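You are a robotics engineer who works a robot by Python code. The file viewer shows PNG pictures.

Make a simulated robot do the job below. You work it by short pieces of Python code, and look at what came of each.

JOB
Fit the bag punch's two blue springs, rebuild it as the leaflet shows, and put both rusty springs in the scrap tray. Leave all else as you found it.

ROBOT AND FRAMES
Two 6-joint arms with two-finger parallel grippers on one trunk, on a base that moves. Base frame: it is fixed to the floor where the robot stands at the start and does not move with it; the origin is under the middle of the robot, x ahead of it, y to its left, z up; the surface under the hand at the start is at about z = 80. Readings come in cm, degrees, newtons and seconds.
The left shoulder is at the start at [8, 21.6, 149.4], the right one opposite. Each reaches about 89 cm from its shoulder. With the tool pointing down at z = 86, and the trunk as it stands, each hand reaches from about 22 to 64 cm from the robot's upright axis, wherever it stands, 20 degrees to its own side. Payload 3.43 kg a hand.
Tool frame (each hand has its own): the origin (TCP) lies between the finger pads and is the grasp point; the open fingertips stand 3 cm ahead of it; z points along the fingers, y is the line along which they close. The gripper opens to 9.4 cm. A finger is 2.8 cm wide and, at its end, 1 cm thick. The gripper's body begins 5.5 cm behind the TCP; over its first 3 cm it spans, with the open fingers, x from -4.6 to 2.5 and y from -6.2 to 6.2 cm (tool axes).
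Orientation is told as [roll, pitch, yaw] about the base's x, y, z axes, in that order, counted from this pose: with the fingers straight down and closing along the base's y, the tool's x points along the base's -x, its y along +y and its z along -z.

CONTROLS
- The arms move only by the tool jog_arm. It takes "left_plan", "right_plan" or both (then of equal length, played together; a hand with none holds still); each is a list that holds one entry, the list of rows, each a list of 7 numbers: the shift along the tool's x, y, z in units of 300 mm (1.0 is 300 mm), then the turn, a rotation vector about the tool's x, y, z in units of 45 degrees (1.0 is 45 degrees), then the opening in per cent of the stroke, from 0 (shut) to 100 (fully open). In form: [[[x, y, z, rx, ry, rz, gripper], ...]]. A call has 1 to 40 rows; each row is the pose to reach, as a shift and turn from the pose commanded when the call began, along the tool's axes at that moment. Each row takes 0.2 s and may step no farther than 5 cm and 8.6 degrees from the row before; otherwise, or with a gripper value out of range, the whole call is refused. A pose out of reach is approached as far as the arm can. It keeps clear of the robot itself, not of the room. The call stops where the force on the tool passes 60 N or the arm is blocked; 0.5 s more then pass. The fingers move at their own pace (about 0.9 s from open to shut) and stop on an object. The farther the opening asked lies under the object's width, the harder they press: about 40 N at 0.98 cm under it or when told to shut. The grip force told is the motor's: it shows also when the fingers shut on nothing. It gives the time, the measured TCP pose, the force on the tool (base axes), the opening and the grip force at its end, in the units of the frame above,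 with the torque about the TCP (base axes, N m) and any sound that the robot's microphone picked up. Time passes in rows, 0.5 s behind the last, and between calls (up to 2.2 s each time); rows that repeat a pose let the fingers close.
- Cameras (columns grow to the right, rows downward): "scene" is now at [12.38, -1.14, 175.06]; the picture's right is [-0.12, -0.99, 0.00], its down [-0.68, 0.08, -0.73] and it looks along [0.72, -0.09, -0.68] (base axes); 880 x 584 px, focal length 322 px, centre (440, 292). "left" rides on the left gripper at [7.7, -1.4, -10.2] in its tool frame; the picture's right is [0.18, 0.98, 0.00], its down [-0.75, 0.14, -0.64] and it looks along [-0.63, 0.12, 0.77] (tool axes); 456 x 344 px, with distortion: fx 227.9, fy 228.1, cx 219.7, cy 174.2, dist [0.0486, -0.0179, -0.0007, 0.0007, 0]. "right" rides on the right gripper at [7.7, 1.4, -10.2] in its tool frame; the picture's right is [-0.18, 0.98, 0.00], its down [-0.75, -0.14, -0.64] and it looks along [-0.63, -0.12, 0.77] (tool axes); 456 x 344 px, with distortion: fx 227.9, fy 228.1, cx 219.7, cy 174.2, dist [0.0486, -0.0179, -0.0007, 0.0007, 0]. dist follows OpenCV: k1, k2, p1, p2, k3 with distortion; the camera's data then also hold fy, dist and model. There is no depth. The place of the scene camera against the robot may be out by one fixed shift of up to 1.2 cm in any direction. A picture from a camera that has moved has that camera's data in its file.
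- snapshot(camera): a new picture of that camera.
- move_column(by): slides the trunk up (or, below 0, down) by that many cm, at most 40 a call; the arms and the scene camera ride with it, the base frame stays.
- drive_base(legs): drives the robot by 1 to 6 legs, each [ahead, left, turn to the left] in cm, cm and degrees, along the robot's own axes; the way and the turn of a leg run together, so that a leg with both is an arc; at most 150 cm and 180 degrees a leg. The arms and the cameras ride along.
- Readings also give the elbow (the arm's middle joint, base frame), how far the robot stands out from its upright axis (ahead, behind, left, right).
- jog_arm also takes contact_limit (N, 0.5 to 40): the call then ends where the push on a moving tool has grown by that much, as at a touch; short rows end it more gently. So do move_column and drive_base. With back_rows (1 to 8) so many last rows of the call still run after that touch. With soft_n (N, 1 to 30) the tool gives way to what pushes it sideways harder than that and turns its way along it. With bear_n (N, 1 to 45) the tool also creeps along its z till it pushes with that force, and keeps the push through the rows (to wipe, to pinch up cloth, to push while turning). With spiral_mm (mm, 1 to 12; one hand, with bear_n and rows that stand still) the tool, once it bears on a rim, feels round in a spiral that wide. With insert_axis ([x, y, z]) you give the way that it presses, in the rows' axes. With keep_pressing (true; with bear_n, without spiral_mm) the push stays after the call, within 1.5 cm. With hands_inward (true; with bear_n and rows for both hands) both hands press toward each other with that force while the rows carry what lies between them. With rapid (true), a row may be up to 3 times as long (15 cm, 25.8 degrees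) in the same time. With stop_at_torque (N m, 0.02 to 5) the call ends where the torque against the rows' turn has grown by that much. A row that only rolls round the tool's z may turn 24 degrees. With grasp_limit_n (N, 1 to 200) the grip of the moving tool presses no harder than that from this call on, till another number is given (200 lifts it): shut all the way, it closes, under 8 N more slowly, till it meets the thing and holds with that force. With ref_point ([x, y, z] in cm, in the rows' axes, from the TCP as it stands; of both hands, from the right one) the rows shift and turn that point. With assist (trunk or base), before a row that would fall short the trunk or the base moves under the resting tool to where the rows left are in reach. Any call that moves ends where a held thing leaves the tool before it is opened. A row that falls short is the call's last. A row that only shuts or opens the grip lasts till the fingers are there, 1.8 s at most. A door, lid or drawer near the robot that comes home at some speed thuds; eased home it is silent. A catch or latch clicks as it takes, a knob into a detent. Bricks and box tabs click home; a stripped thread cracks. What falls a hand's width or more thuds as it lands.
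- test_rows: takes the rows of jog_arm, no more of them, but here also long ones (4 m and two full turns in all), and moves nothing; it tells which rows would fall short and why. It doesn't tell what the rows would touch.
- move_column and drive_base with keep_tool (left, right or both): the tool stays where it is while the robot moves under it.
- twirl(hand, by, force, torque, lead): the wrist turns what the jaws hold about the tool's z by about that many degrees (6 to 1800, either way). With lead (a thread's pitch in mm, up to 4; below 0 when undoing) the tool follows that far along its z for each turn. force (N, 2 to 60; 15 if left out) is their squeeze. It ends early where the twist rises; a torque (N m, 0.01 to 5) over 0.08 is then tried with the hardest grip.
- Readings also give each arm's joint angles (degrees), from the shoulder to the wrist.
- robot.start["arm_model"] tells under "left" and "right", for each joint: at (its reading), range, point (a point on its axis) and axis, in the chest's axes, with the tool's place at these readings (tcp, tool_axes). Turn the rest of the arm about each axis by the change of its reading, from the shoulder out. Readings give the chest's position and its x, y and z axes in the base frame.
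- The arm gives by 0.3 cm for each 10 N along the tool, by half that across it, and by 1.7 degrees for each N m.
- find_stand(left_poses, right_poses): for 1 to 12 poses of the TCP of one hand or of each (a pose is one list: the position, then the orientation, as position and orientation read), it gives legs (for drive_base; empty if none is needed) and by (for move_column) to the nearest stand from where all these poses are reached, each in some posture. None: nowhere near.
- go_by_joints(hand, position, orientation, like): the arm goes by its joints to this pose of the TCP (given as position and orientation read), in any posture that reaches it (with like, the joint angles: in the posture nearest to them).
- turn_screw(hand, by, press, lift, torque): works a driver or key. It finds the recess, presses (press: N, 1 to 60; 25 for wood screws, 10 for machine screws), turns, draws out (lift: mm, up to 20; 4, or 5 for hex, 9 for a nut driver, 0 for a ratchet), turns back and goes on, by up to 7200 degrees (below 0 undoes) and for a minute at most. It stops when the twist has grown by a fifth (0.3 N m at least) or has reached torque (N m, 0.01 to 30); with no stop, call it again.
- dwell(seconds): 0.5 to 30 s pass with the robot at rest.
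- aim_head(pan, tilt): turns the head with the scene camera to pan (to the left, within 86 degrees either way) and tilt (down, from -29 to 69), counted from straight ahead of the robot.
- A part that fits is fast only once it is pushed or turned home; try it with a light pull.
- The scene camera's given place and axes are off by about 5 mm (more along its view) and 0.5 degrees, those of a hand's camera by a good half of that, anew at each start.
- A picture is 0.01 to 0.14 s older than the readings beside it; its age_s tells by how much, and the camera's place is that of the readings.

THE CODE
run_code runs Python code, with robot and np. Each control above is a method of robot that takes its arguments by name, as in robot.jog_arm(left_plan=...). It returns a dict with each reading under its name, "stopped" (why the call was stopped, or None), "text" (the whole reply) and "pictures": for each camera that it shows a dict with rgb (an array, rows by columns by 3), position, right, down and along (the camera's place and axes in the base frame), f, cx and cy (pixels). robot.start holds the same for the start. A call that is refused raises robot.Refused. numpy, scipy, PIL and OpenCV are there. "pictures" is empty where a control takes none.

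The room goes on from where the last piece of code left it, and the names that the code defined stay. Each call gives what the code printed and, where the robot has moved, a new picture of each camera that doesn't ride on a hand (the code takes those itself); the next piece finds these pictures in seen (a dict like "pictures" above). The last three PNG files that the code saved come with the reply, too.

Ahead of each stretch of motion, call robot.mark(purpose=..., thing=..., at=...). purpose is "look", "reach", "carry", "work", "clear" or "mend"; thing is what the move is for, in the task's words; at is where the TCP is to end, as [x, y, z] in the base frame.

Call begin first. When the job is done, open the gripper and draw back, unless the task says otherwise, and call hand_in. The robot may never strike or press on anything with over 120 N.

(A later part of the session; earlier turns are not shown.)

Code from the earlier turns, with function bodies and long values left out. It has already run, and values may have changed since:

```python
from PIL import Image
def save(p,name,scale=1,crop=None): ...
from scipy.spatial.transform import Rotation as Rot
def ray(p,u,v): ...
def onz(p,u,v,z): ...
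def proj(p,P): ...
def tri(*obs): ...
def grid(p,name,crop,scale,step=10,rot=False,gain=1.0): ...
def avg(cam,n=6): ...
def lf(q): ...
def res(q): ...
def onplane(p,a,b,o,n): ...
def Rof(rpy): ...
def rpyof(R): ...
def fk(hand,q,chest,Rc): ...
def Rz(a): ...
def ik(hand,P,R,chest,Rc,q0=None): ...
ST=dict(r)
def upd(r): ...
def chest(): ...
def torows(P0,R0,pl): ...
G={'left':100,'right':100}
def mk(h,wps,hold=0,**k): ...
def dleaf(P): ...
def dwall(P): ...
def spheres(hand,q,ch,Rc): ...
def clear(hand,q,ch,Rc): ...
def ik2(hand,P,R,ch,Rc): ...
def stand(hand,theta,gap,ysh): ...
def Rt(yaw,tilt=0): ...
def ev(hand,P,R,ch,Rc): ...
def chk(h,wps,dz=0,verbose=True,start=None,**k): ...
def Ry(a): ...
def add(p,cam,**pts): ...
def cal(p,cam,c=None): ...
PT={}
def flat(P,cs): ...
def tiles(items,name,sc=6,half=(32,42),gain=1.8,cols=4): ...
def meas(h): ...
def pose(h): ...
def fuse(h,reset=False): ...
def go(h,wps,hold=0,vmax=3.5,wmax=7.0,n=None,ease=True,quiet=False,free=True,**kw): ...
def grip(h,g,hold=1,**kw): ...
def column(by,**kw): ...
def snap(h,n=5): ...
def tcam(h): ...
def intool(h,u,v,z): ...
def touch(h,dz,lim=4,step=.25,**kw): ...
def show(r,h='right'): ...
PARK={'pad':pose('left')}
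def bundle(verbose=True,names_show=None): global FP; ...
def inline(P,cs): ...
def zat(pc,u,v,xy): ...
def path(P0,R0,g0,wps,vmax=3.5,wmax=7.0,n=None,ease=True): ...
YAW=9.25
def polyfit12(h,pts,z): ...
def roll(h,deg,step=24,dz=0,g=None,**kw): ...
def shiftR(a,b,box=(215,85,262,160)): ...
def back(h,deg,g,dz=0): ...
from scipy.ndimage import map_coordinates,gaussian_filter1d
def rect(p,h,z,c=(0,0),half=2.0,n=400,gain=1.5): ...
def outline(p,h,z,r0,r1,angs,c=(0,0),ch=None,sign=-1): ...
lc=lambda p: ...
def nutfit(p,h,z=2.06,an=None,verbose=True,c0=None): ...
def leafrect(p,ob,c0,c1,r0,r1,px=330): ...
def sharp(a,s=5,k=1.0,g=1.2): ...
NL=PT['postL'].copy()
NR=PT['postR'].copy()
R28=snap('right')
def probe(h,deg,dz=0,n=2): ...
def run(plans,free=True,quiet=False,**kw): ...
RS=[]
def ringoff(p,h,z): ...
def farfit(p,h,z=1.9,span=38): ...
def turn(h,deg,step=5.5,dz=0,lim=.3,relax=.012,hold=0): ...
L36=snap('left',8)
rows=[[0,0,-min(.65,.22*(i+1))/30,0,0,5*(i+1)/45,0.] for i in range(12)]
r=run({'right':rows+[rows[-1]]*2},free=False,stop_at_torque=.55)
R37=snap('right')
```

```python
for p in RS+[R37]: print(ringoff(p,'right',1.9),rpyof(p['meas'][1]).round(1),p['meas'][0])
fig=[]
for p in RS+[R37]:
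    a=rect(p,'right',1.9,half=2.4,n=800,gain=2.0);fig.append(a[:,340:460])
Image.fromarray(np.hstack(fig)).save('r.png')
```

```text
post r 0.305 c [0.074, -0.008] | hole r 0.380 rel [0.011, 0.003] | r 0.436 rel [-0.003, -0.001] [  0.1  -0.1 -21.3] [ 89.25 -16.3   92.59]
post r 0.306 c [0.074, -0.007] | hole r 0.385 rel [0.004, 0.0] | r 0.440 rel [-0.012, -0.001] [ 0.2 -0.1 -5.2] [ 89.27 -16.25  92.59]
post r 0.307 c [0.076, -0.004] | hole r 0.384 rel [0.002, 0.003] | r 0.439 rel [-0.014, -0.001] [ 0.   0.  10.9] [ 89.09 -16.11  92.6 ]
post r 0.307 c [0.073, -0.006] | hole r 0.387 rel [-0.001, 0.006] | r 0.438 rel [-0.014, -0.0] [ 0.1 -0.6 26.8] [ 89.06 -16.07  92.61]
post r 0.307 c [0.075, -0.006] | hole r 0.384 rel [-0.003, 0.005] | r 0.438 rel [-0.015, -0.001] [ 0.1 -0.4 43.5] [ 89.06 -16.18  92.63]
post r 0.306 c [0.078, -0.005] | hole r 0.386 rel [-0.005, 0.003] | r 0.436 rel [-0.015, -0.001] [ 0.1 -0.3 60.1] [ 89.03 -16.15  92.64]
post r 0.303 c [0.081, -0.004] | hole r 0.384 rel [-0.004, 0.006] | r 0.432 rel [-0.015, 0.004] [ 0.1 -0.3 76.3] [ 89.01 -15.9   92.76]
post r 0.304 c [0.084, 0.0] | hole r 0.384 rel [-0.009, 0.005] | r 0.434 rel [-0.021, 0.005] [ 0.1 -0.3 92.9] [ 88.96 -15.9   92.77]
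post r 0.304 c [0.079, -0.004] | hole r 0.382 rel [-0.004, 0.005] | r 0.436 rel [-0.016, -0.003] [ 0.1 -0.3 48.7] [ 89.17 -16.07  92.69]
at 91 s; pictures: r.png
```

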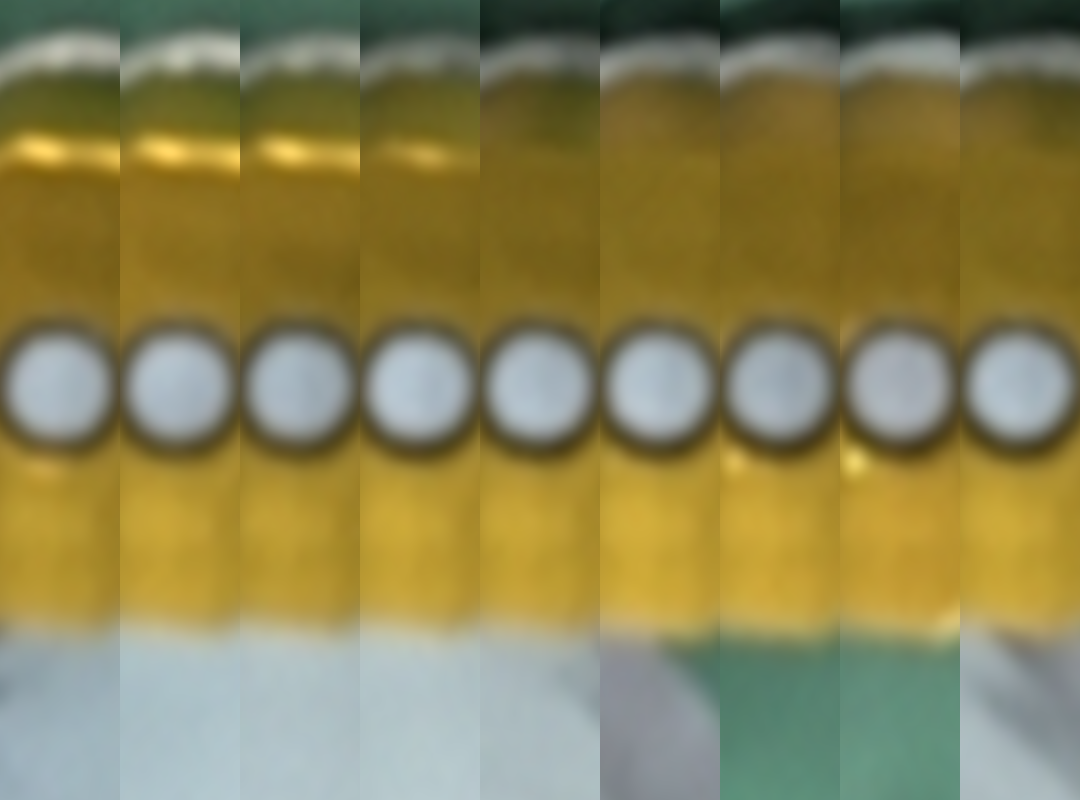

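```python
ch,Rc=chest()
for y in(-110,-95,-80,80,95,110,125):
    q,e=ik2('right',np.array([NR[0],NR[1],92.7]),Rt(y),ch,Rc);print(y,np.round(clear('right',q,ch,Rc),1),q[6].round(),end=' | ')
print()
robot.mark(purpose='work',thing='right brass nut, undo',at=[NR[0],NR[1],92.7])
p,r=turn('right',46,step=7,dz=.05,lim=.45);print(ringoff(p,'right',1.9));RS.append(p)
TOT={'right':151-40+46}
if not r['stopped']:
    r=back('right',-180,42);p=snap('right');print(ringoff(p,'right',1.9));R38=p
    r=grip('right',0,hold=0);p=snap('right');print(ringoff(p,'right',1.9))
    p,r=turn('right',180,step=8,dz=.07,lim=.5);print(ringoff(p,'right',1.9));RS.append(p)
    Image.fromarray(np.hstack([rect(p,'right',1.9,half=2.4,n=520,gain=1.7) for p in(RS[-2],R38,RS[-1])])).save('r.png')
```

```text
-110 [5.5 2.5] 130.0 | -95 [5.5 2.6] 115.0 | -80 [5.5 2.5] 100.0 | 80 [5.5 2.1] -60.0 | 95 [5.5 2.8] -75.0 | 110 [5.5 2.6] -90.0 | 125 [5.5 2.8] -105.0 | 
r t 93.5 ok | pos [89.11, -16.09, 92.69] ori [0.2, -0.4, 94.6] F [1.8, 2.2, -4.2] T [-0.04, -0.07, -0.18] w 2.69 ff 39.6 elbow 28.9 J7 -75.0
    dev [-0.09 -0.04 -0.05] 0.4 cmd [ 89.2  -16.05  92.74]
     phase 26.8 rel [0.06, -0.065] rms 0.010
post r 0.304 c [0.049, 0.004] | hole r 0.384 rel [-0.008, 0.007] | r 0.436 rel [-0.018, 0.008]
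r t 96.8 ok | pos [89.0, -16.19, 92.89] ori [-0.3, 0.1, -85.3] F [0.3, -0.8, 0.0] T [0.01, 0.0, -0.01] w 4.0 ff 0.1 elbow 27.4 J7 104.9
    dev [-0.2  -0.14  0.15] 0.5 cmd [ 89.1  -16.12  92.81]
post r 0.300 c [-0.019, 0.016] | hole r 0.384 rel [-0.002, -0.003] | r 0.433 rel [-0.014, -0.004]
r t 97.5 ok | pos [88.97, -16.07, 92.93] ori [0.3, 0.1, -85.2] F [-0.7, 0.0, -0.3] T [0.06, 0.05, -0.03] w 2.67 ff 39.5 elbow 29.6 J7 104.9
    dev [-0.13  0.05  0.12] 0.4 cmd [ 89.1  -16.12  92.81]
post r 0.300 c [0.027, 0.021] | hole r 0.379 rel [0.002, -0.001] | r 0.430 rel [-0.01, -0.004]
r t 102.5 ok | pos [89.01, -16.17, 92.94] ori [0.1, -0.1, 94.9] F [2.1, -3.8, 1.5] T [-0.01, 0.01, -0.02] w 2.69 ff 39.8 elbow 28.5 J7 -75.3
    dev [-0.08 -0.05  0.06] 0.2 cmd [ 89.09 -16.12  92.88]
     phase 27.2 rel [0.046, -0.072] rms 0.011
post r 0.298 c [0.057, 0.029] | hole r 0.380 rel [-0.03, 0.008] | r 0.429 rel [-0.04, 0.009]
at 102 s; pictures: scene, r.png
```

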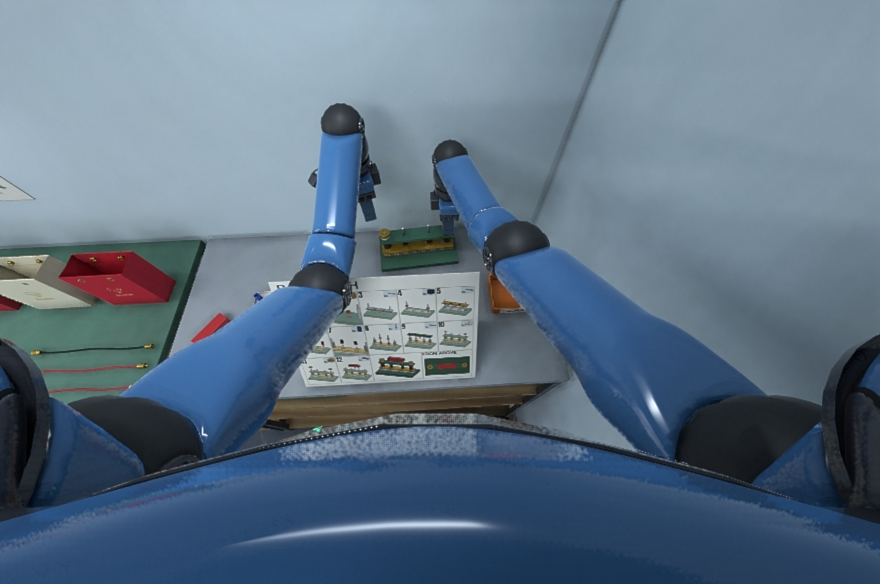

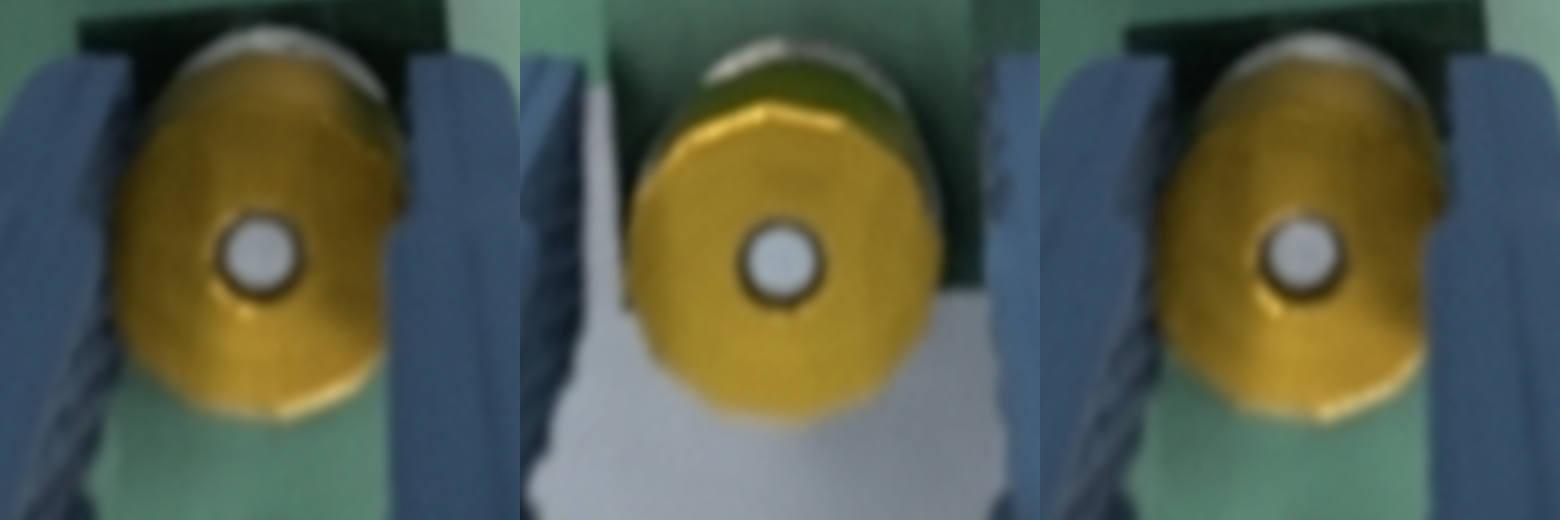

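```python
def stroke(h,xy,z,y0,y1,step=15,pitch=.1,pull=.3,lim=.3,gopen=41):
    """open, swing to y0, shut, turn to y1 (yaw, deg) following the lead, then a light pull"""
    P,R=pose(h);ya=rpyof(R)[2];pl=[];d=R.T@(np.r_[xy,z]-P)/30
    Ra=Rt(ya);tilt=Rot.from_matrix(R.T@Ra).as_rotvec(degrees=True)/45
    if np.linalg.norm(d)*30>.05 and G[h]<5: run({h:[[*map(float,d),0,0,0,0.]]},free=False,quiet=True) if False else None
    rows=[]
    def row(dd,yaw,g): return [*map(float,dd),0.,0.,float(-(yaw-ya)/45),float(g)]
    if G[h]<5:
        rows+=[row(d,ya,0),row(d,ya,gopen)]
    else: rows+=[row(d,ya,gopen)]
    n=int(np.ceil(abs(y0-ya)/23.5));rows+=[row(d,ya+(y0-ya)*(i+1)/n,gopen) for i in range(n)]
    rows+=[row(d,y0,0)]
    r=run({h:rows},free=False,quiet=True)
    if r['stopped']: show(r,h);return r
    P,R=pose(h);n=int(np.ceil(abs(y1-y0)/step));lead=pitch*(y1-y0)/360
    rows=[[0.,0.,float(-lead*(i+1)/n/30),0.,0.,float(-(y1-y0)*(i+1)/n/45),0.] for i in range(n)]
    if pull: rows+=[[0.,0.,float(-(lead+pull)/30),0.,0.,rows[-1][5],0.]]
    return run({h:rows},free=False,stop_at_torque=lim)
TOT={'right':337};ZN={'right':92.8}
XY={'right':np.array([89.08,-16.14])}
for i in range(2):
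    r=stroke('right',XY['right'],ZN['right'],-92,118)
    p=snap('right');print(ringoff(p,'right',1.9));RS.append(p);TOT['right']+=210;ZN['right']+=.058
    if r['stopped'] or r['right_ft_force'][2]>-2.5: break
Image.fromarray(np.hstack([rect(p,'right',1.9,half=2.4,n=520,gain=1.7) for p in RS[-3:]])).save('r.png')
```

```text
r t 109.2 ok | pos [89.13, -16.14, 93.0] ori [0.0, 0.1, 118.4] F [0.9, -3.2, -3.6] T [-0.05, 0.02, -0.03] w 2.68 ff 40.0 elbow 29.7 J7 -98.7
    dev [ 0.05  0.   -0.16] 0.5 cmd [ 89.08 -16.14  93.16]
code66:10: RuntimeWarning: invalid value encountered in scalar divide
  v=map_coordinates(f,[uv[:,1],uv[:,0]],order=3);gr=np.clip(np.gradient(v)*sign,0,None)**3;out.append((gr*rs).sum()/gr.sum())
post r nan c [nan, nan] | hole r nan rel [nan, nan] | r nan rel [nan, nan]
r t 116.5 ok | pos [89.02, -16.33, 92.97] ori [-0.1, -0.1, 118.4] F [3.8, -3.2, -4.1] T [-0.07, -0.08, -0.01] w 2.84 ff 40.3 elbow 31.2 J7 -98.7
    dev [-0.06 -0.19 -0.25] 0.4 cmd [ 89.08 -16.14  93.22]
post r nan c [nan, nan] | hole r nan rel [nan, nan] | r nan rel [nan, nan]
at 117 s; pictures: scene, r.png
```

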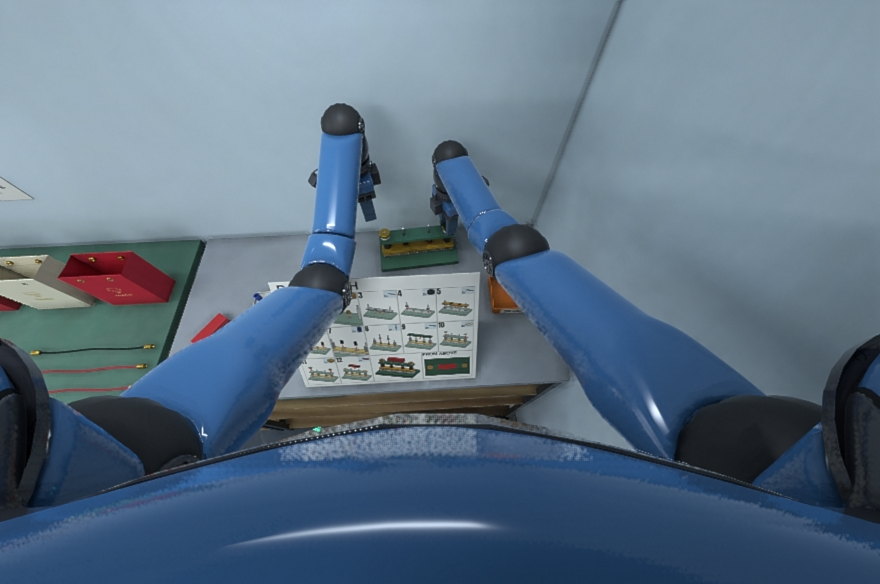

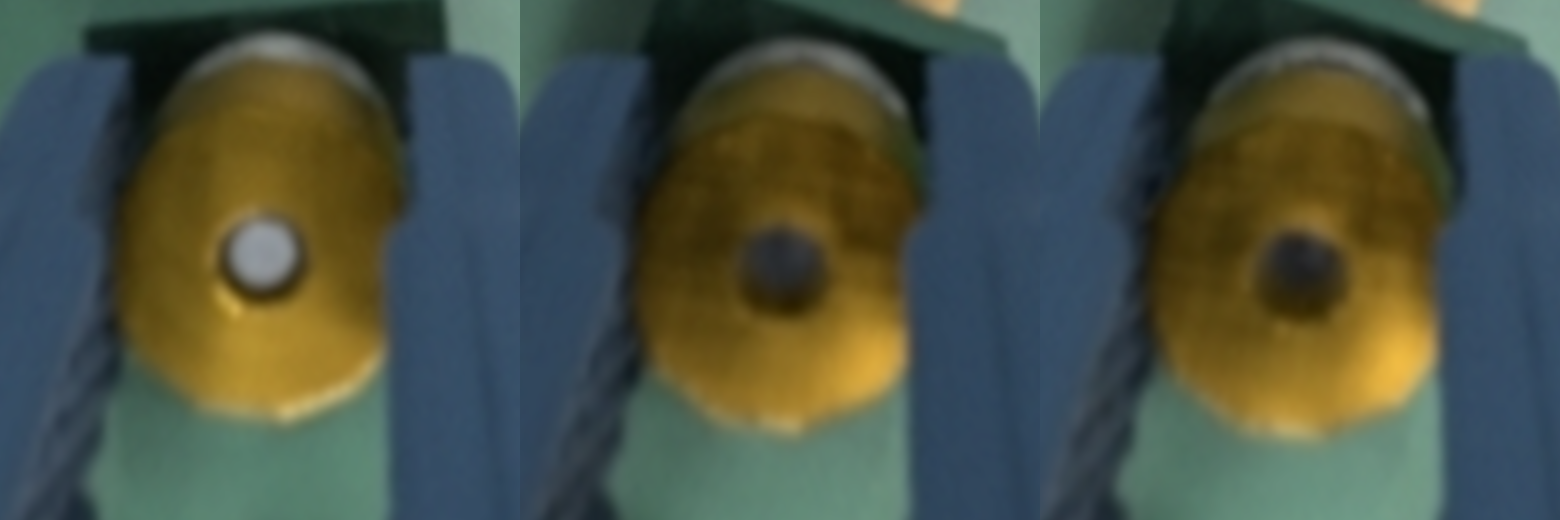

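```python
def nutpos(p,h,z=1.9):
    """far edge of the nut in tool x (on plane z) """
    xs=np.linspace(-2.4,-.9,151);img=p['rgb'].astype(float);f=(img[...,0]-img[...,2])/(img.sum(2)+30);out=[]
    for y in np.linspace(-.4,.4,9):
        uv=proj(tcam(h),np.c_[xs,np.full(151,y),np.full(151,z)]);v=map_coordinates(f,[uv[:,1],uv[:,0]],order=3);g=np.clip(np.gradient(v),0,None)**3;out.append((g*xs).sum()/g.sum())
    return np.mean(out)
print([round(nutpos(p,'right'),3) for p in[R28]+RS[-4:]])
ZN['right']+=.12
for i in range(4):
    r=stroke('right',XY['right'],ZN['right'],-92,118,step=16.2,pitch=.135)
    p=snap('right');print('   far edge',round(nutpos(p,'right'),3));RS.append(p);TOT['right']+=210;ZN['right']+=.08
    if r['stopped'] or r['right_ft_force'][2]>-2.2: break
print(TOT,ZN)
Image.fromarray(np.hstack([rect(p,'right',1.9,half=2.8,n=400,gain=1.7) for p in RS[-4:]])).save('r.png')
```

```text
[np.float64(-1.35), np.float64(-1.41), np.float64(-1.415), np.float64(-1.521), np.float64(-1.583)]
r t 123.1 ok | pos [89.01, -16.16, 93.18] ori [0.0, 0.0, 118.5] F [3.8, -2.1, -4.1] T [-0.05, 0.05, -0.04] w 2.85 ff 40.1 elbow 31.3 J7 -98.9
    dev [-0.07 -0.02 -0.23] 0.5 cmd [ 89.08 -16.14  93.41]
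   far edge -1.351
r t 129.6 ok | pos [88.91, -16.27, 93.28] ori [0.0, 0.1, 118.3] F [3.0, -1.2, -4.7] T [-0.08, -0.07, -0.02] w 2.68 ff 40.4 elbow 31.7 J7 -98.7
    dev [-0.17 -0.13 -0.21] 0.4 cmd [ 89.08 -16.14  93.49]
   far edge -1.401
r t 136.4 ok | pos [88.94, -16.25, 93.5] ori [0.1, -0.3, 118.4] F [2.7, -2.4, -5.0] T [-0.02, -0.11, 0.05] w 2.84 ff 40.2 elbow 32.1 J7 -98.8
    dev [-0.14 -0.11 -0.07] 0.4 cmd [ 89.08 -16.14  93.57]
   far edge -1.278
r t 143.2 ok | pos [88.92, -16.3, 93.68] ori [-0.2, 0.1, 118.5] F [2.7, -1.9, -1.0] T [-0.07, -0.08, 0.02] w 2.86 ff 40.4 elbow 33.5 J7 -98.8
    dev [-0.16 -0.16  0.03] 0.6 cmd [ 89.08 -16.14  93.65]
   far edge -1.327
{'right': 1597} {'right': 93.35600000000001}
at 143 s; pictures: scene, r.png
```

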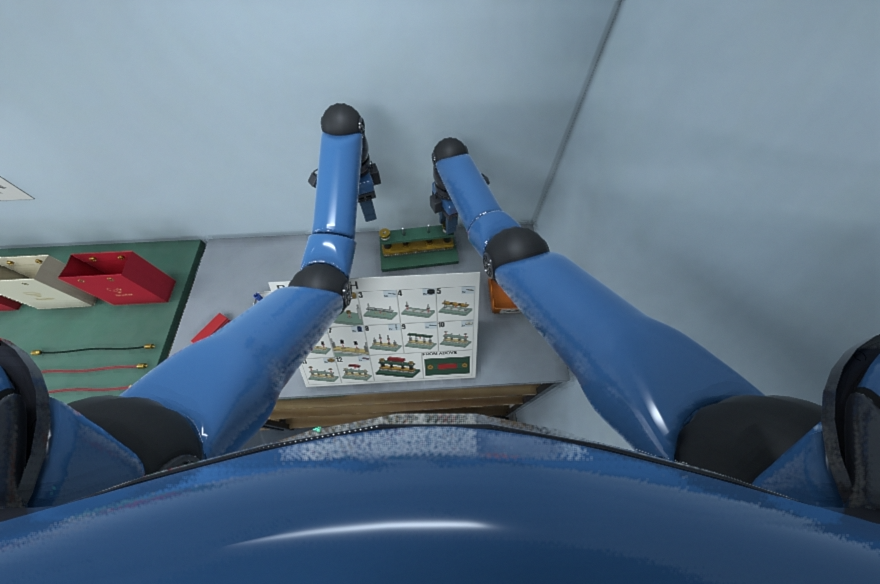

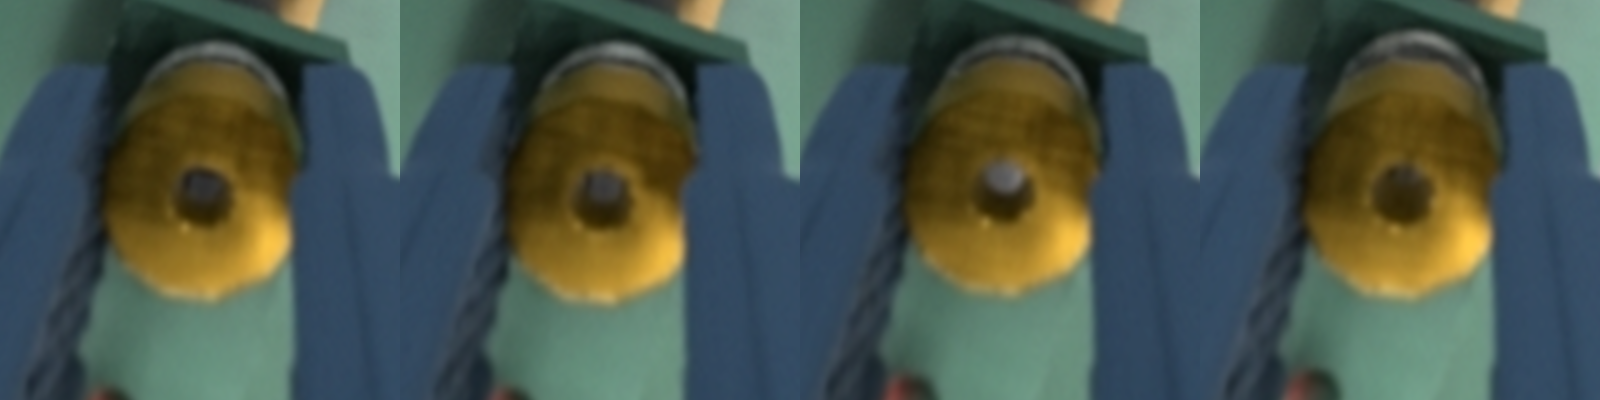

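```python
NUTR_FREE=pose('right');RNF=RS[-1]
r=touch('right',2.0,6,.3,free=False)
R40=snap('right');grid(R40,'r.png',(150,50,300,200),6,10,gain=1.6)
```

```text
r t 145.1 ok | pos [88.89, -16.12, 95.71] ori [-0.2, -0.1, 118.4] F [-0.8, 0.9, -1.4] T [-0.03, 0.02, 0.0] w 2.86 ff 40.1 elbow 39.5 J7 -98.5
    dev [-0.19  0.02  0.06] 0.5 cmd [ 89.08 -16.14  95.65]
at 145 s; pictures: scene, r.png
```

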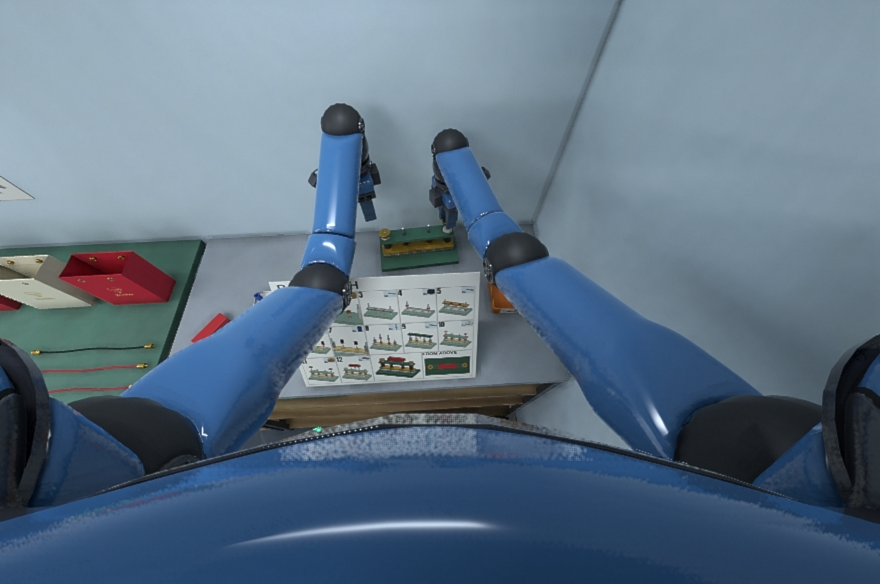

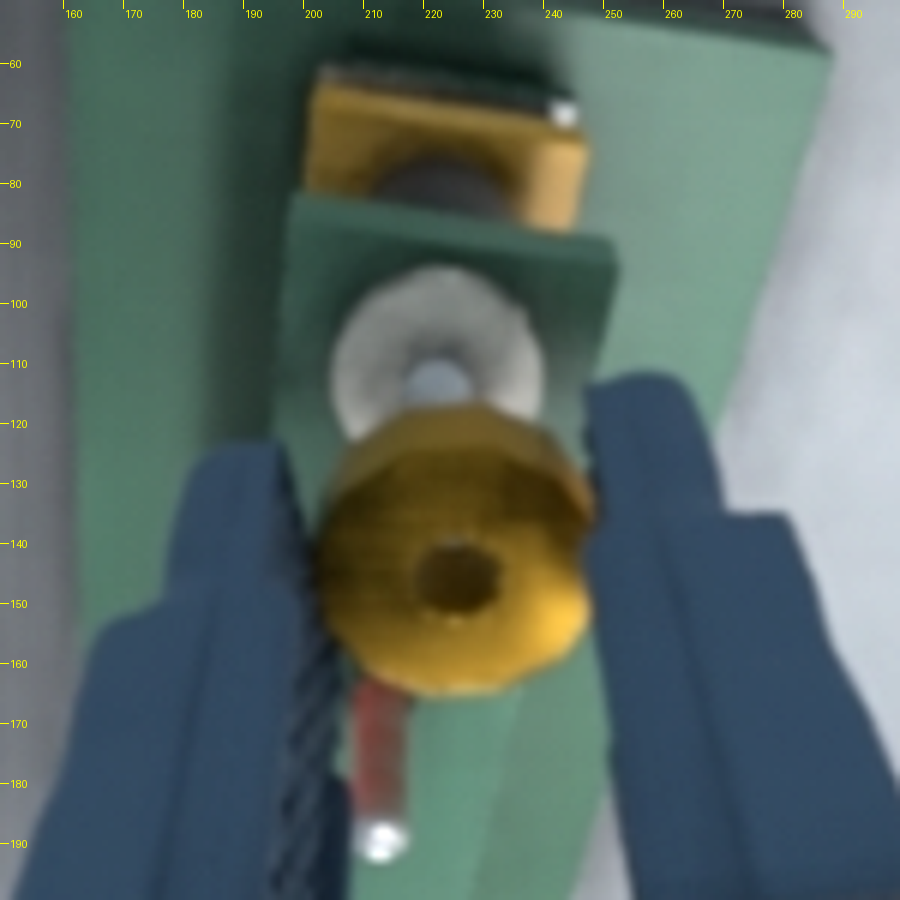

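```python
pc=cal(R40,'right');print('post top pred',proj(pc,NR),'washer pred',proj(pc,[[NR[0],NR[1],z] for z in(89.0,89.3,89.6,90)]))
d=np.array([np.sin(np.radians(YAW)),-np.cos(np.radians(YAW)),0]);n_=np.array([np.cos(np.radians(YAW)),np.sin(np.radians(YAW)),0])
print('tFL rel',(PT['tFL']-PT['postL'])@d,(PT['tFL']-PT['postL'])@n_)
for s in(-1,1): print('plate corner',s,proj(pc,[np.r_[(NR+1.65*d+s*1.96*n_)[:2],z] for z in(88.17,88.96,89.3)]).round(1).tolist())
print('pinB',proj(pc,PT['pinB']))
print('nut in hand',[intool('right',225.7,146,z) for z in(1.8,1.9,2.0)])
print(np.linalg.norm(onz(pc,204.7,111,89.4)-onz(pc,240,111,89.4)),np.linalg.norm(intool('right',218.3,146,1.9)-intool('right',233,146,1.9)))
ch,Rc=chest()
for P_ in([86,-29,83.6],[85,-30,83.6],[83,-25,83.2],[84,-36,83.2],[82.5,-30,83.2]): print(P_,ev('right',P_,Rt(9),ch,Rc),ev('right',P_,Rt(90),ch,Rc))
```

```text
post top pred [[224.44 124.28]] washer pred [[224.13 112.83]
 [224.18 114.58]
 [224.23 116.38]
 [224.29 118.85]]
tFL rel -1.6333322462802846 -1.9578648274758699
plate corner -1 [[253.5, 90.7], [254.7, 94.7], [255.3, 96.5]]
plate corner 1 [[201.0, 82.8], [200.2, 86.6], [199.9, 88.3]]
pinB [[214.06 190.31]]
nut in hand [array([0.14, 0.04, 1.8 ]), array([0.08, 0.03, 1.9 ]), array([0.02, 0.02, 2.  ])]
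2.5886564817226834 0.8720708480958942
[86, -29, 83.6]  5.8/ 39  5.8/ 39
[85, -30, 83.6]  6.3/ 45  6.3/ 45
[83, -25, 83.2]  2.9/ 49  2.9/ 49
[84, -36, 83.2] 10.1/ 51 10.1/ 51
[82.5, -30, 83.2]  6.2/ 55  6.2/ 55
at 145 s; pictures: none, as the robot has not moved
```

```python
robot.mark(purpose='carry',thing='right brass nut to the table',at=[86.3,-28,83.1])
w=[([88.6,-19,96.3],None,None),([86.5,-27,92],Rt(103),None),([86.3,-28,84.3],Rt(100),None,2.8)]
chk('right',w)
r=go('right',w)
r=touch('right',-1.8,3.5,.2,free=False)
R41=snap('right');grid(R41,'r.png',(150,70,300,200),6,10,gain=1.4)
```

```text
right rows 8 maxerr 0.00 leaf 4.4@2 wall 2.9 elbow 39..57 J6min -98 J7 -99..-90 end leaf 5.2
r t 147.5 ok | pos [86.15, -28.16, 84.31] ori [-0.3, -0.1, 100.4] F [0.3, -0.4, -0.8] T [0.0, -0.02, 0.0] w 2.86 ff 40.4 elbow 41.7 J7 -91.1
    dev [-0.15 -0.16  0.01] 0.5 cmd [ 86.22 -28.08  84.3 ]
r t 149.5 STOP | pos [86.26, -28.05, 83.48] ori [-0.3, -0.1, 100.4] F [-0.4, -0.2, 0.3] T [-0.02, 0.05, -0.02] w 2.86 ff 40.1 elbow 36.9 J7 -91.1
   >> ["stopped in row 8 (right hand): the force on the tool changed by as much as was asked; the commanded pose now lies on the row's line, as far along as the tool got"]
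    dev [ 0.04  0.03 -0.  ] 0.3 cmd [ 86.22 -28.08  83.48]
at 150 s; pictures: scene, r.png
```

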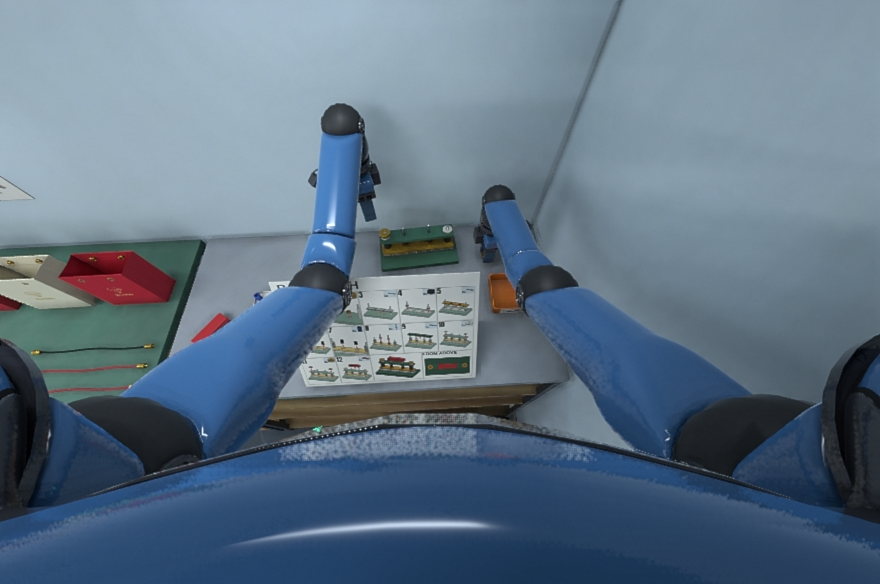

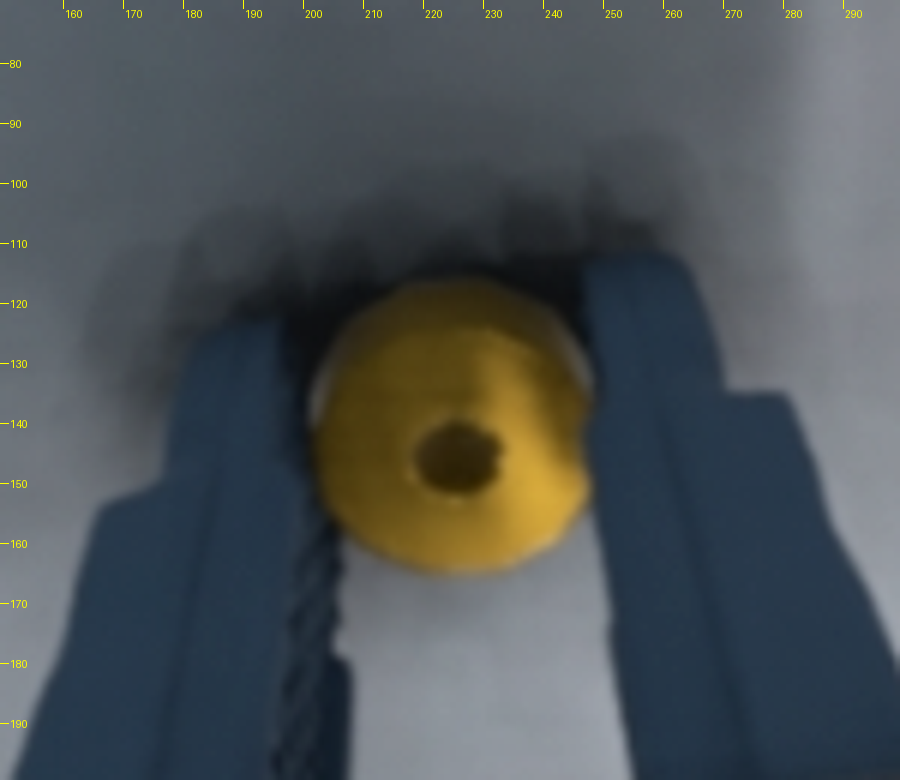

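```python
PARK['nutR']=pose('right')
robot.mark(purpose='clear',thing='right brass nut',at=[86.2,-28,87])
r=grip('right',41,hold=0,quiet=True);R42=snap('right')
P,R=pose('right')
robot.mark(purpose='reach',thing='right washer',at=[NR[0],NR[1],92.1])
w=[(P+[0,0,2.5],None,None,2.5),([87,-25,94.5],Rt(70),None),([89.0,-16.14,96],Rt(20),None),([89.0,-16.14,93.2],Rt(YAW),None,2)]
chk('right',w,wmax=8)
r=go('right',w,wmax=8);R43=snap('right');grid(R43,'r.png',(150,70,300,200),6,10,gain=1.4)
```

```text
right rows 15 maxerr 0.00 leaf 4.1@7 wall 2.7 elbow 28..58 J6min -98 J7 -90..10 end leaf 6.0
r t 153.8 ok | pos [88.91, -15.82, 93.12] ori [-0.4, 0.3, 9.2] F [0.0, -0.3, -0.6] T [0.03, 0.0, 0.0] w 3.88 ff 0.1 elbow 27.2 J7 10.7
    dev [-0.09  0.32 -0.08] 0.5 cmd [ 88.96 -15.98  93.16]
at 154 s; pictures: scene, r.png
```

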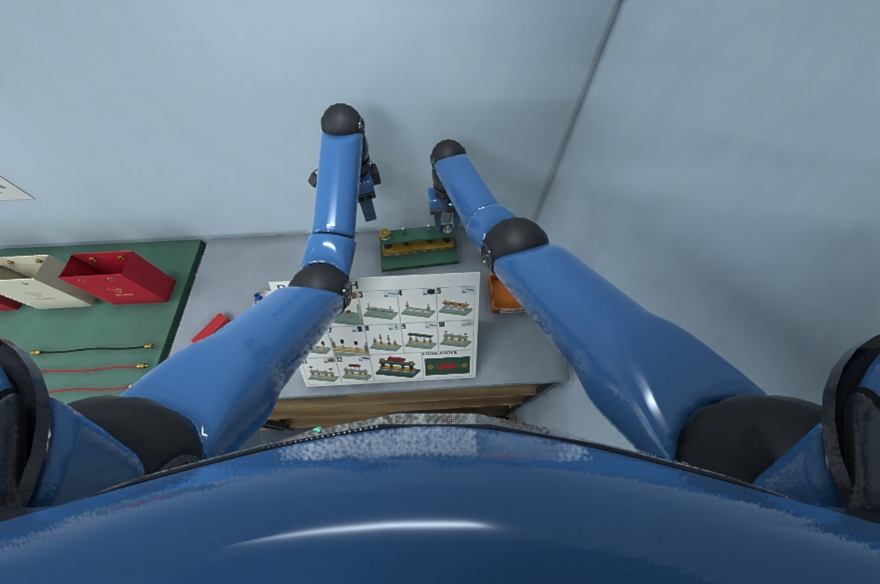

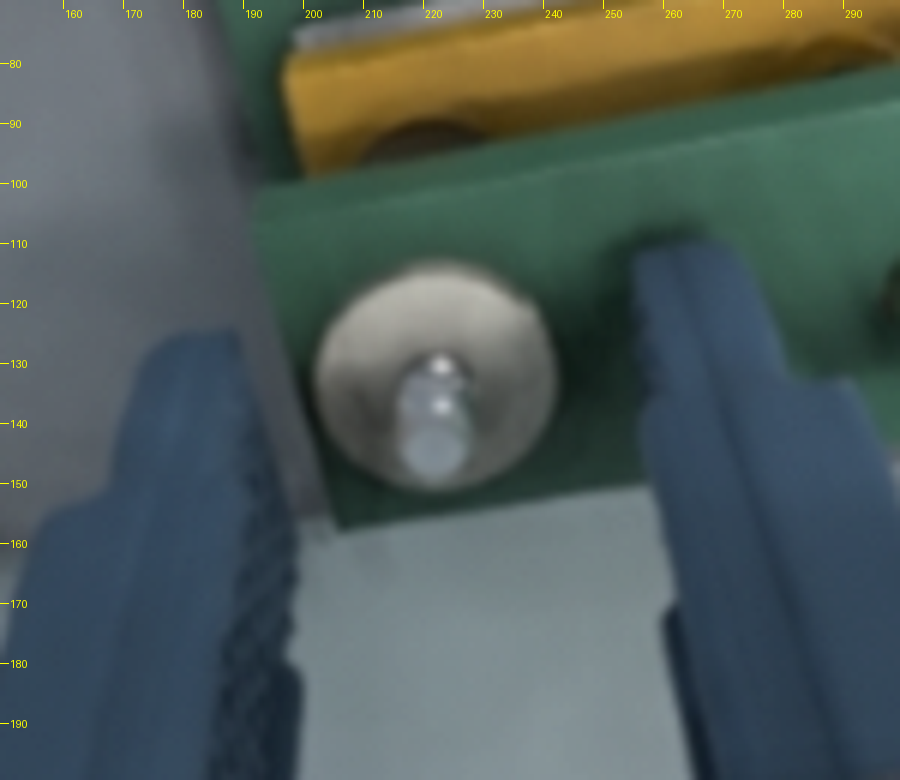

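```python
P,R=pose('right')
t=intool('right',221.8,144.6,P[2]-90.83);t2=intool('right',222.3,133.3,P[2]-89.35);print(t,t2)
c=(t+t2)/2;tg=P+R@np.array([c[0],c[1],0])
r=go('right',[([tg[0],tg[1],92.6],None,None)],n=2,ease=False,quiet=True)
r=touch('right',-1.2,3,.15,free=False)
R44=snap('right');grid(R44,'r.png',(170,90,280,190),8,10,gain=1.4)
```

```text
[-0.05 -0.22  2.33] [-0.11 -0.19  3.81]
r t 156.0 STOP | pos [89.28, -16.08, 92.08] ori [-0.2, 0.1, 9.4] F [0.1, -0.4, 1.0] T [0.07, -0.01, -0.01] w 3.88 ff 0.2 elbow 19.1 J7 10.3
   >> ["stopped in row 5 (right hand): the force on the tool changed by as much as was asked; the commanded pose now lies on the row's line, as far along as the tool got"]
    dev [ 0.14  0.09 -0.  ] 0.1 cmd [ 89.14 -16.17  92.08]
at 156 s; pictures: scene, r.png
```

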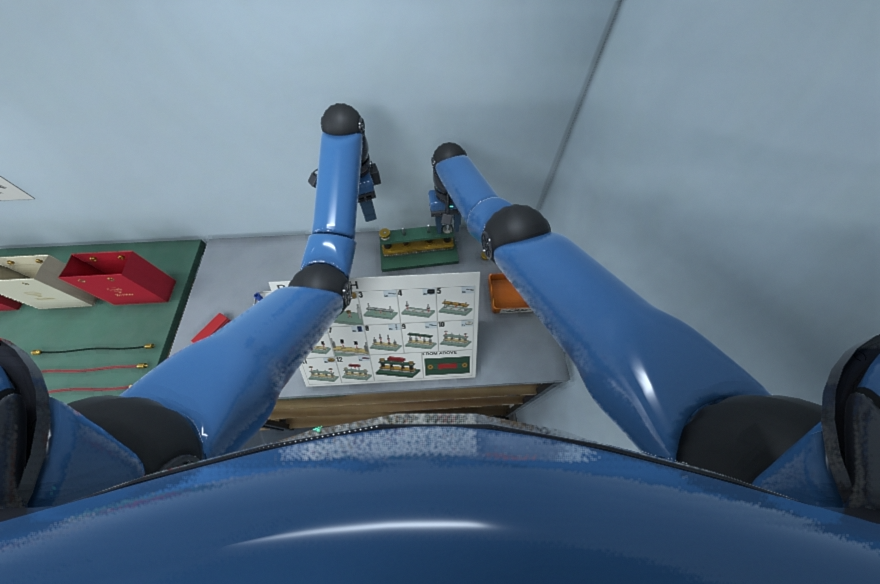

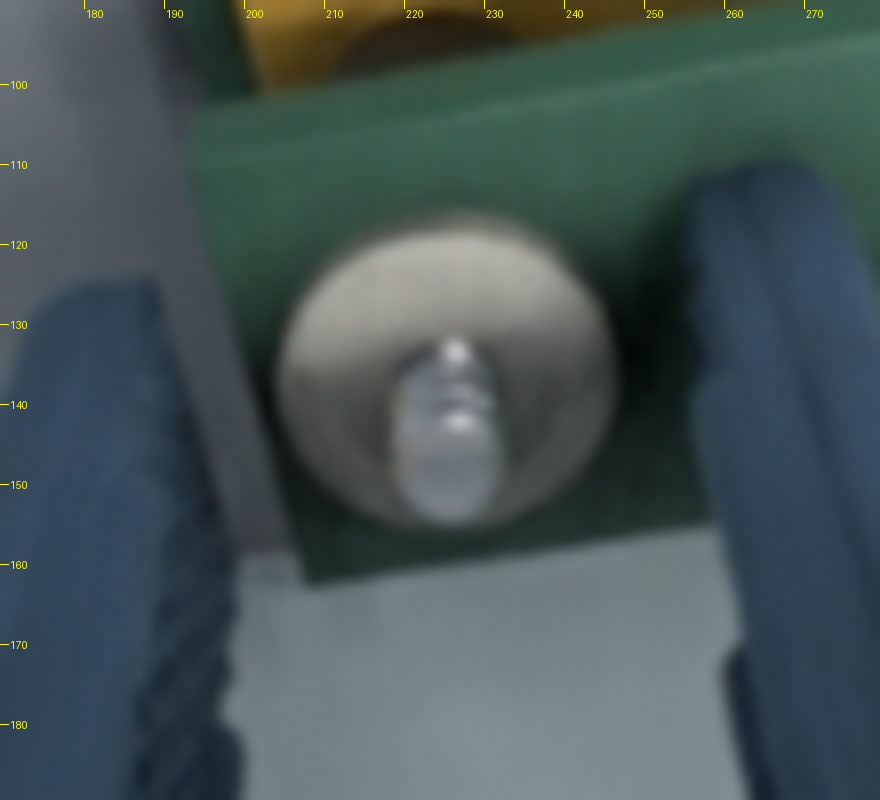

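```python
print(intool('right',225.3,137.3,2.65),intool('right',225.5,149.5,1.25))
r=grip('right',0,hold=0,grasp_limit_n=18);R45=snap('right');WR_G=pose('right')
robot.mark(purpose='carry',thing='right washer to the table',at=[85.5,-34.5,83.3])
r=touch('right',2.6,6,.4,free=False);R46=snap('right')
tiles([(R45,(225,130)),(R46,(225,130))],'r.png',sc=7,half=(50,50),gain=1.4,cols=2)
```

```text
[0.23 0.05 2.65] [0.27 0.04 1.25]
r t 157.3 ok | pos [89.11, -16.26, 92.31] ori [-0.1, -0.2, 9.3] F [0.0, -0.2, 1.6] T [0.0, 0.0, -0.01] w 2.5 ff 14.4 elbow 23.8 J7 10.3
    dev [-0.03 -0.09  0.23] 0.3 cmd [ 89.14 -16.17  92.08]
r t 159.1 ok | pos [89.07, -16.24, 94.77] ori [-0.1, -0.1, 9.3] F [-0.6, -0.1, 0.1] T [-0.02, -0.02, -0.02] w 2.5 ff 14.9 elbow 35.1 J7 10.4
    dev [-0.07 -0.07  0.09] 0.3 cmd [ 89.14 -16.17  94.68]
at 159 s; pictures: scene, r.png
```

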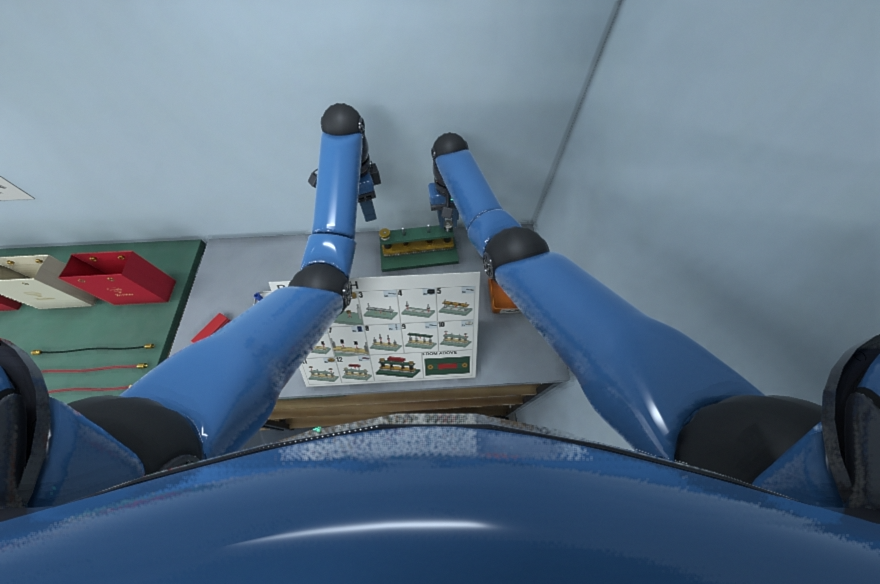

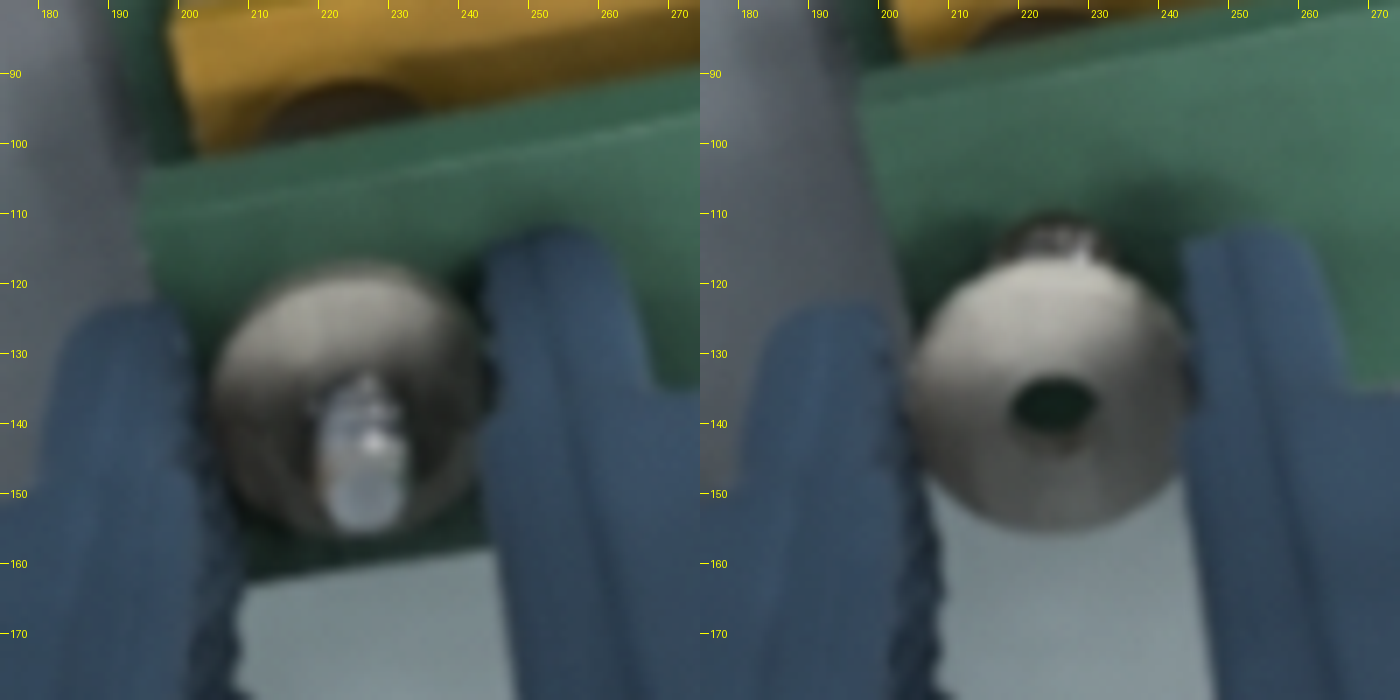

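```python
w=[([88.6,-20,95.3],None,None),([86,-32,91],None,None),([85.6,-35,84.2],None,None,2.8)]
chk('right',w)
r=go('right',w,vmax=3.2)
r=touch('right',-1.6,3,.15,free=False)
R47=snap('right')
PARK['washR']=pose('right')
robot.mark(purpose='clear',thing='right washer',at=[85,-34,95])
r=grip('right',38,hold=0,quiet=True);R48=snap('right')
tiles([(R47,(225,130)),(R48,(225,130))],'r.png',sc=7,half=(50,50),gain=1.4,cols=2)
```

```text
right rows 10 maxerr 0.00 leaf 4.5@1 wall 4.1 elbow 39..59 J6min -98 J7 -6..9 end leaf 9.4
r t 161.6 ok | pos [85.64, -35.01, 84.27] ori [-0.1, -0.2, 9.3] F [0.2, -0.1, 0.6] T [0.02, -0.01, -0.02] w 2.5 ff 14.9 elbow 47.1 J7 -7.0
    dev [ 0.04 -0.01  0.07] 0.3 cmd [ 85.62 -35.01  84.23]
r t 164.3 STOP | pos [85.82, -35.17, 83.12] ori [-0.1, -0.2, 9.3] F [-0.3, -0.2, 1.4] T [0.0, 0.0, 0.01] w 2.5 ff 14.8 elbow 42.9 J7 -6.9
   >> ["stopped in row 11 (right hand): the force on the tool changed by as much as was asked; the commanded pose now lies on the row's line, as far along as the tool got"]
    dev [ 0.2  -0.16 -0.  ] 0.2 cmd [ 85.62 -35.01  83.12]
at 165 s; pictures: scene, r.png
```

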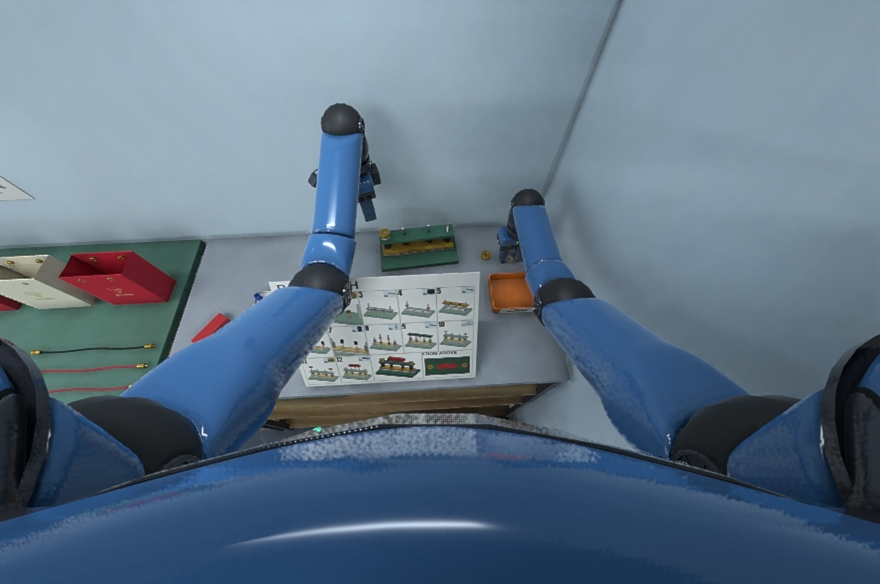

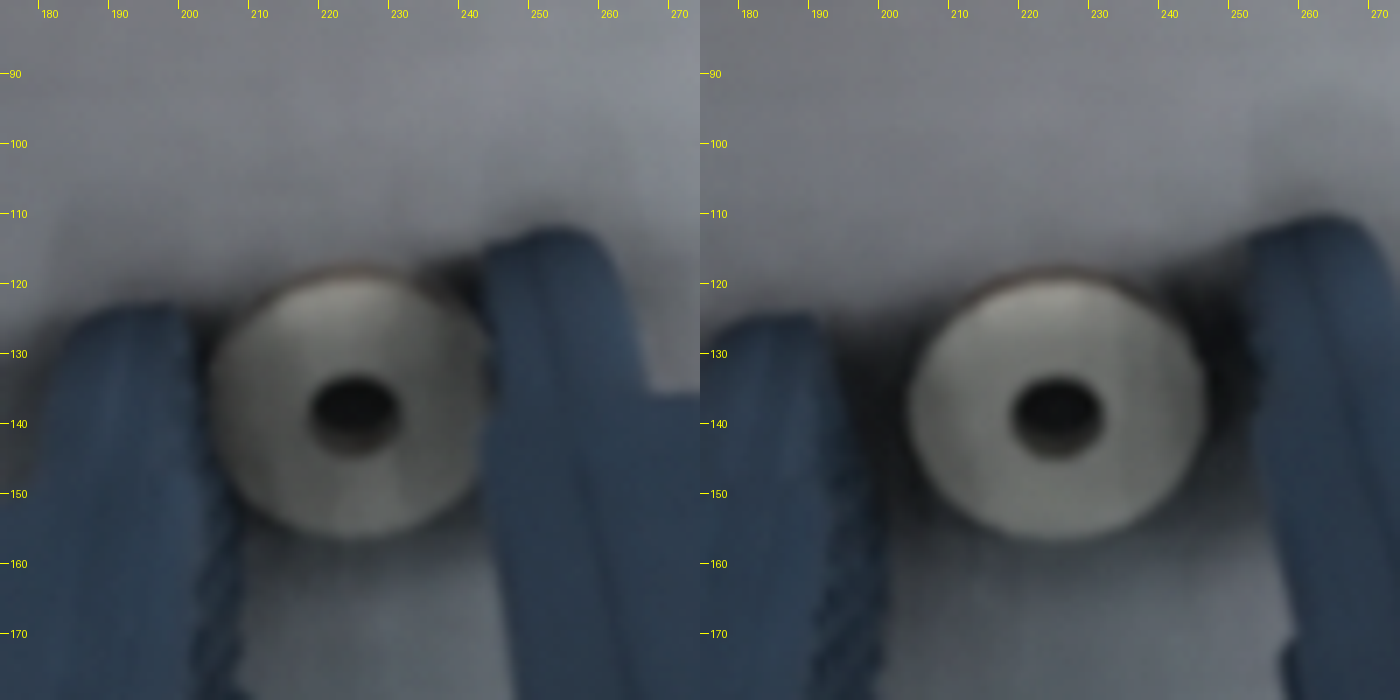

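```python
P,R=pose('right')
r=go('right',[(P+[0,0,3],None,None,2.5),([84,-32,94],Rt(45),None)],quiet=True)
robot.mark(purpose='reach',thing='left brass nut',at=[NL[0],NL[1],92.4])
r=column(4.6)
w=[([86.15,1.25,97],Rt(-60),None),([86.15,1.25,92.4],Rt(-60),None,2)]
chk('left',w)
r=go('left',w);L50=snap('left');print(ringoff(L50,'left',pose('left')[0][2]-90.83))
grid(L50,'l.png',(140,60,300,220),6,10,gain=1.3)
```

```text
left dev [ 0.02 -0.03 -0.01]
right dev [ 0.13 -0.04 -0.19]
column None [21.1, -15.98, 143.13]
left rows 7 maxerr 0.00 leaf 3.2@6 wall 3.0 elbow 46..69 J6min -110 J7 -63..-55 end leaf 3.2
l t 170.0 ok | pos [86.16, 1.41, 92.49] ori [-0.1, 0.1, -59.7] F [0.3, 0.5, 0.2] T [0.04, -0.01, -0.02] w 4.25 ff 0.2 elbow 46.8 J7 -55.3
    dev [0.01 0.16 0.09] 0.3 cmd [86.15  1.29 92.42]
post r 0.298 c [-0.066, -0.024] | hole r 0.363 rel [0.001, 0.006] | r 0.423 rel [-0.01, 0.004]
at 170 s; pictures: scene, l.png
```

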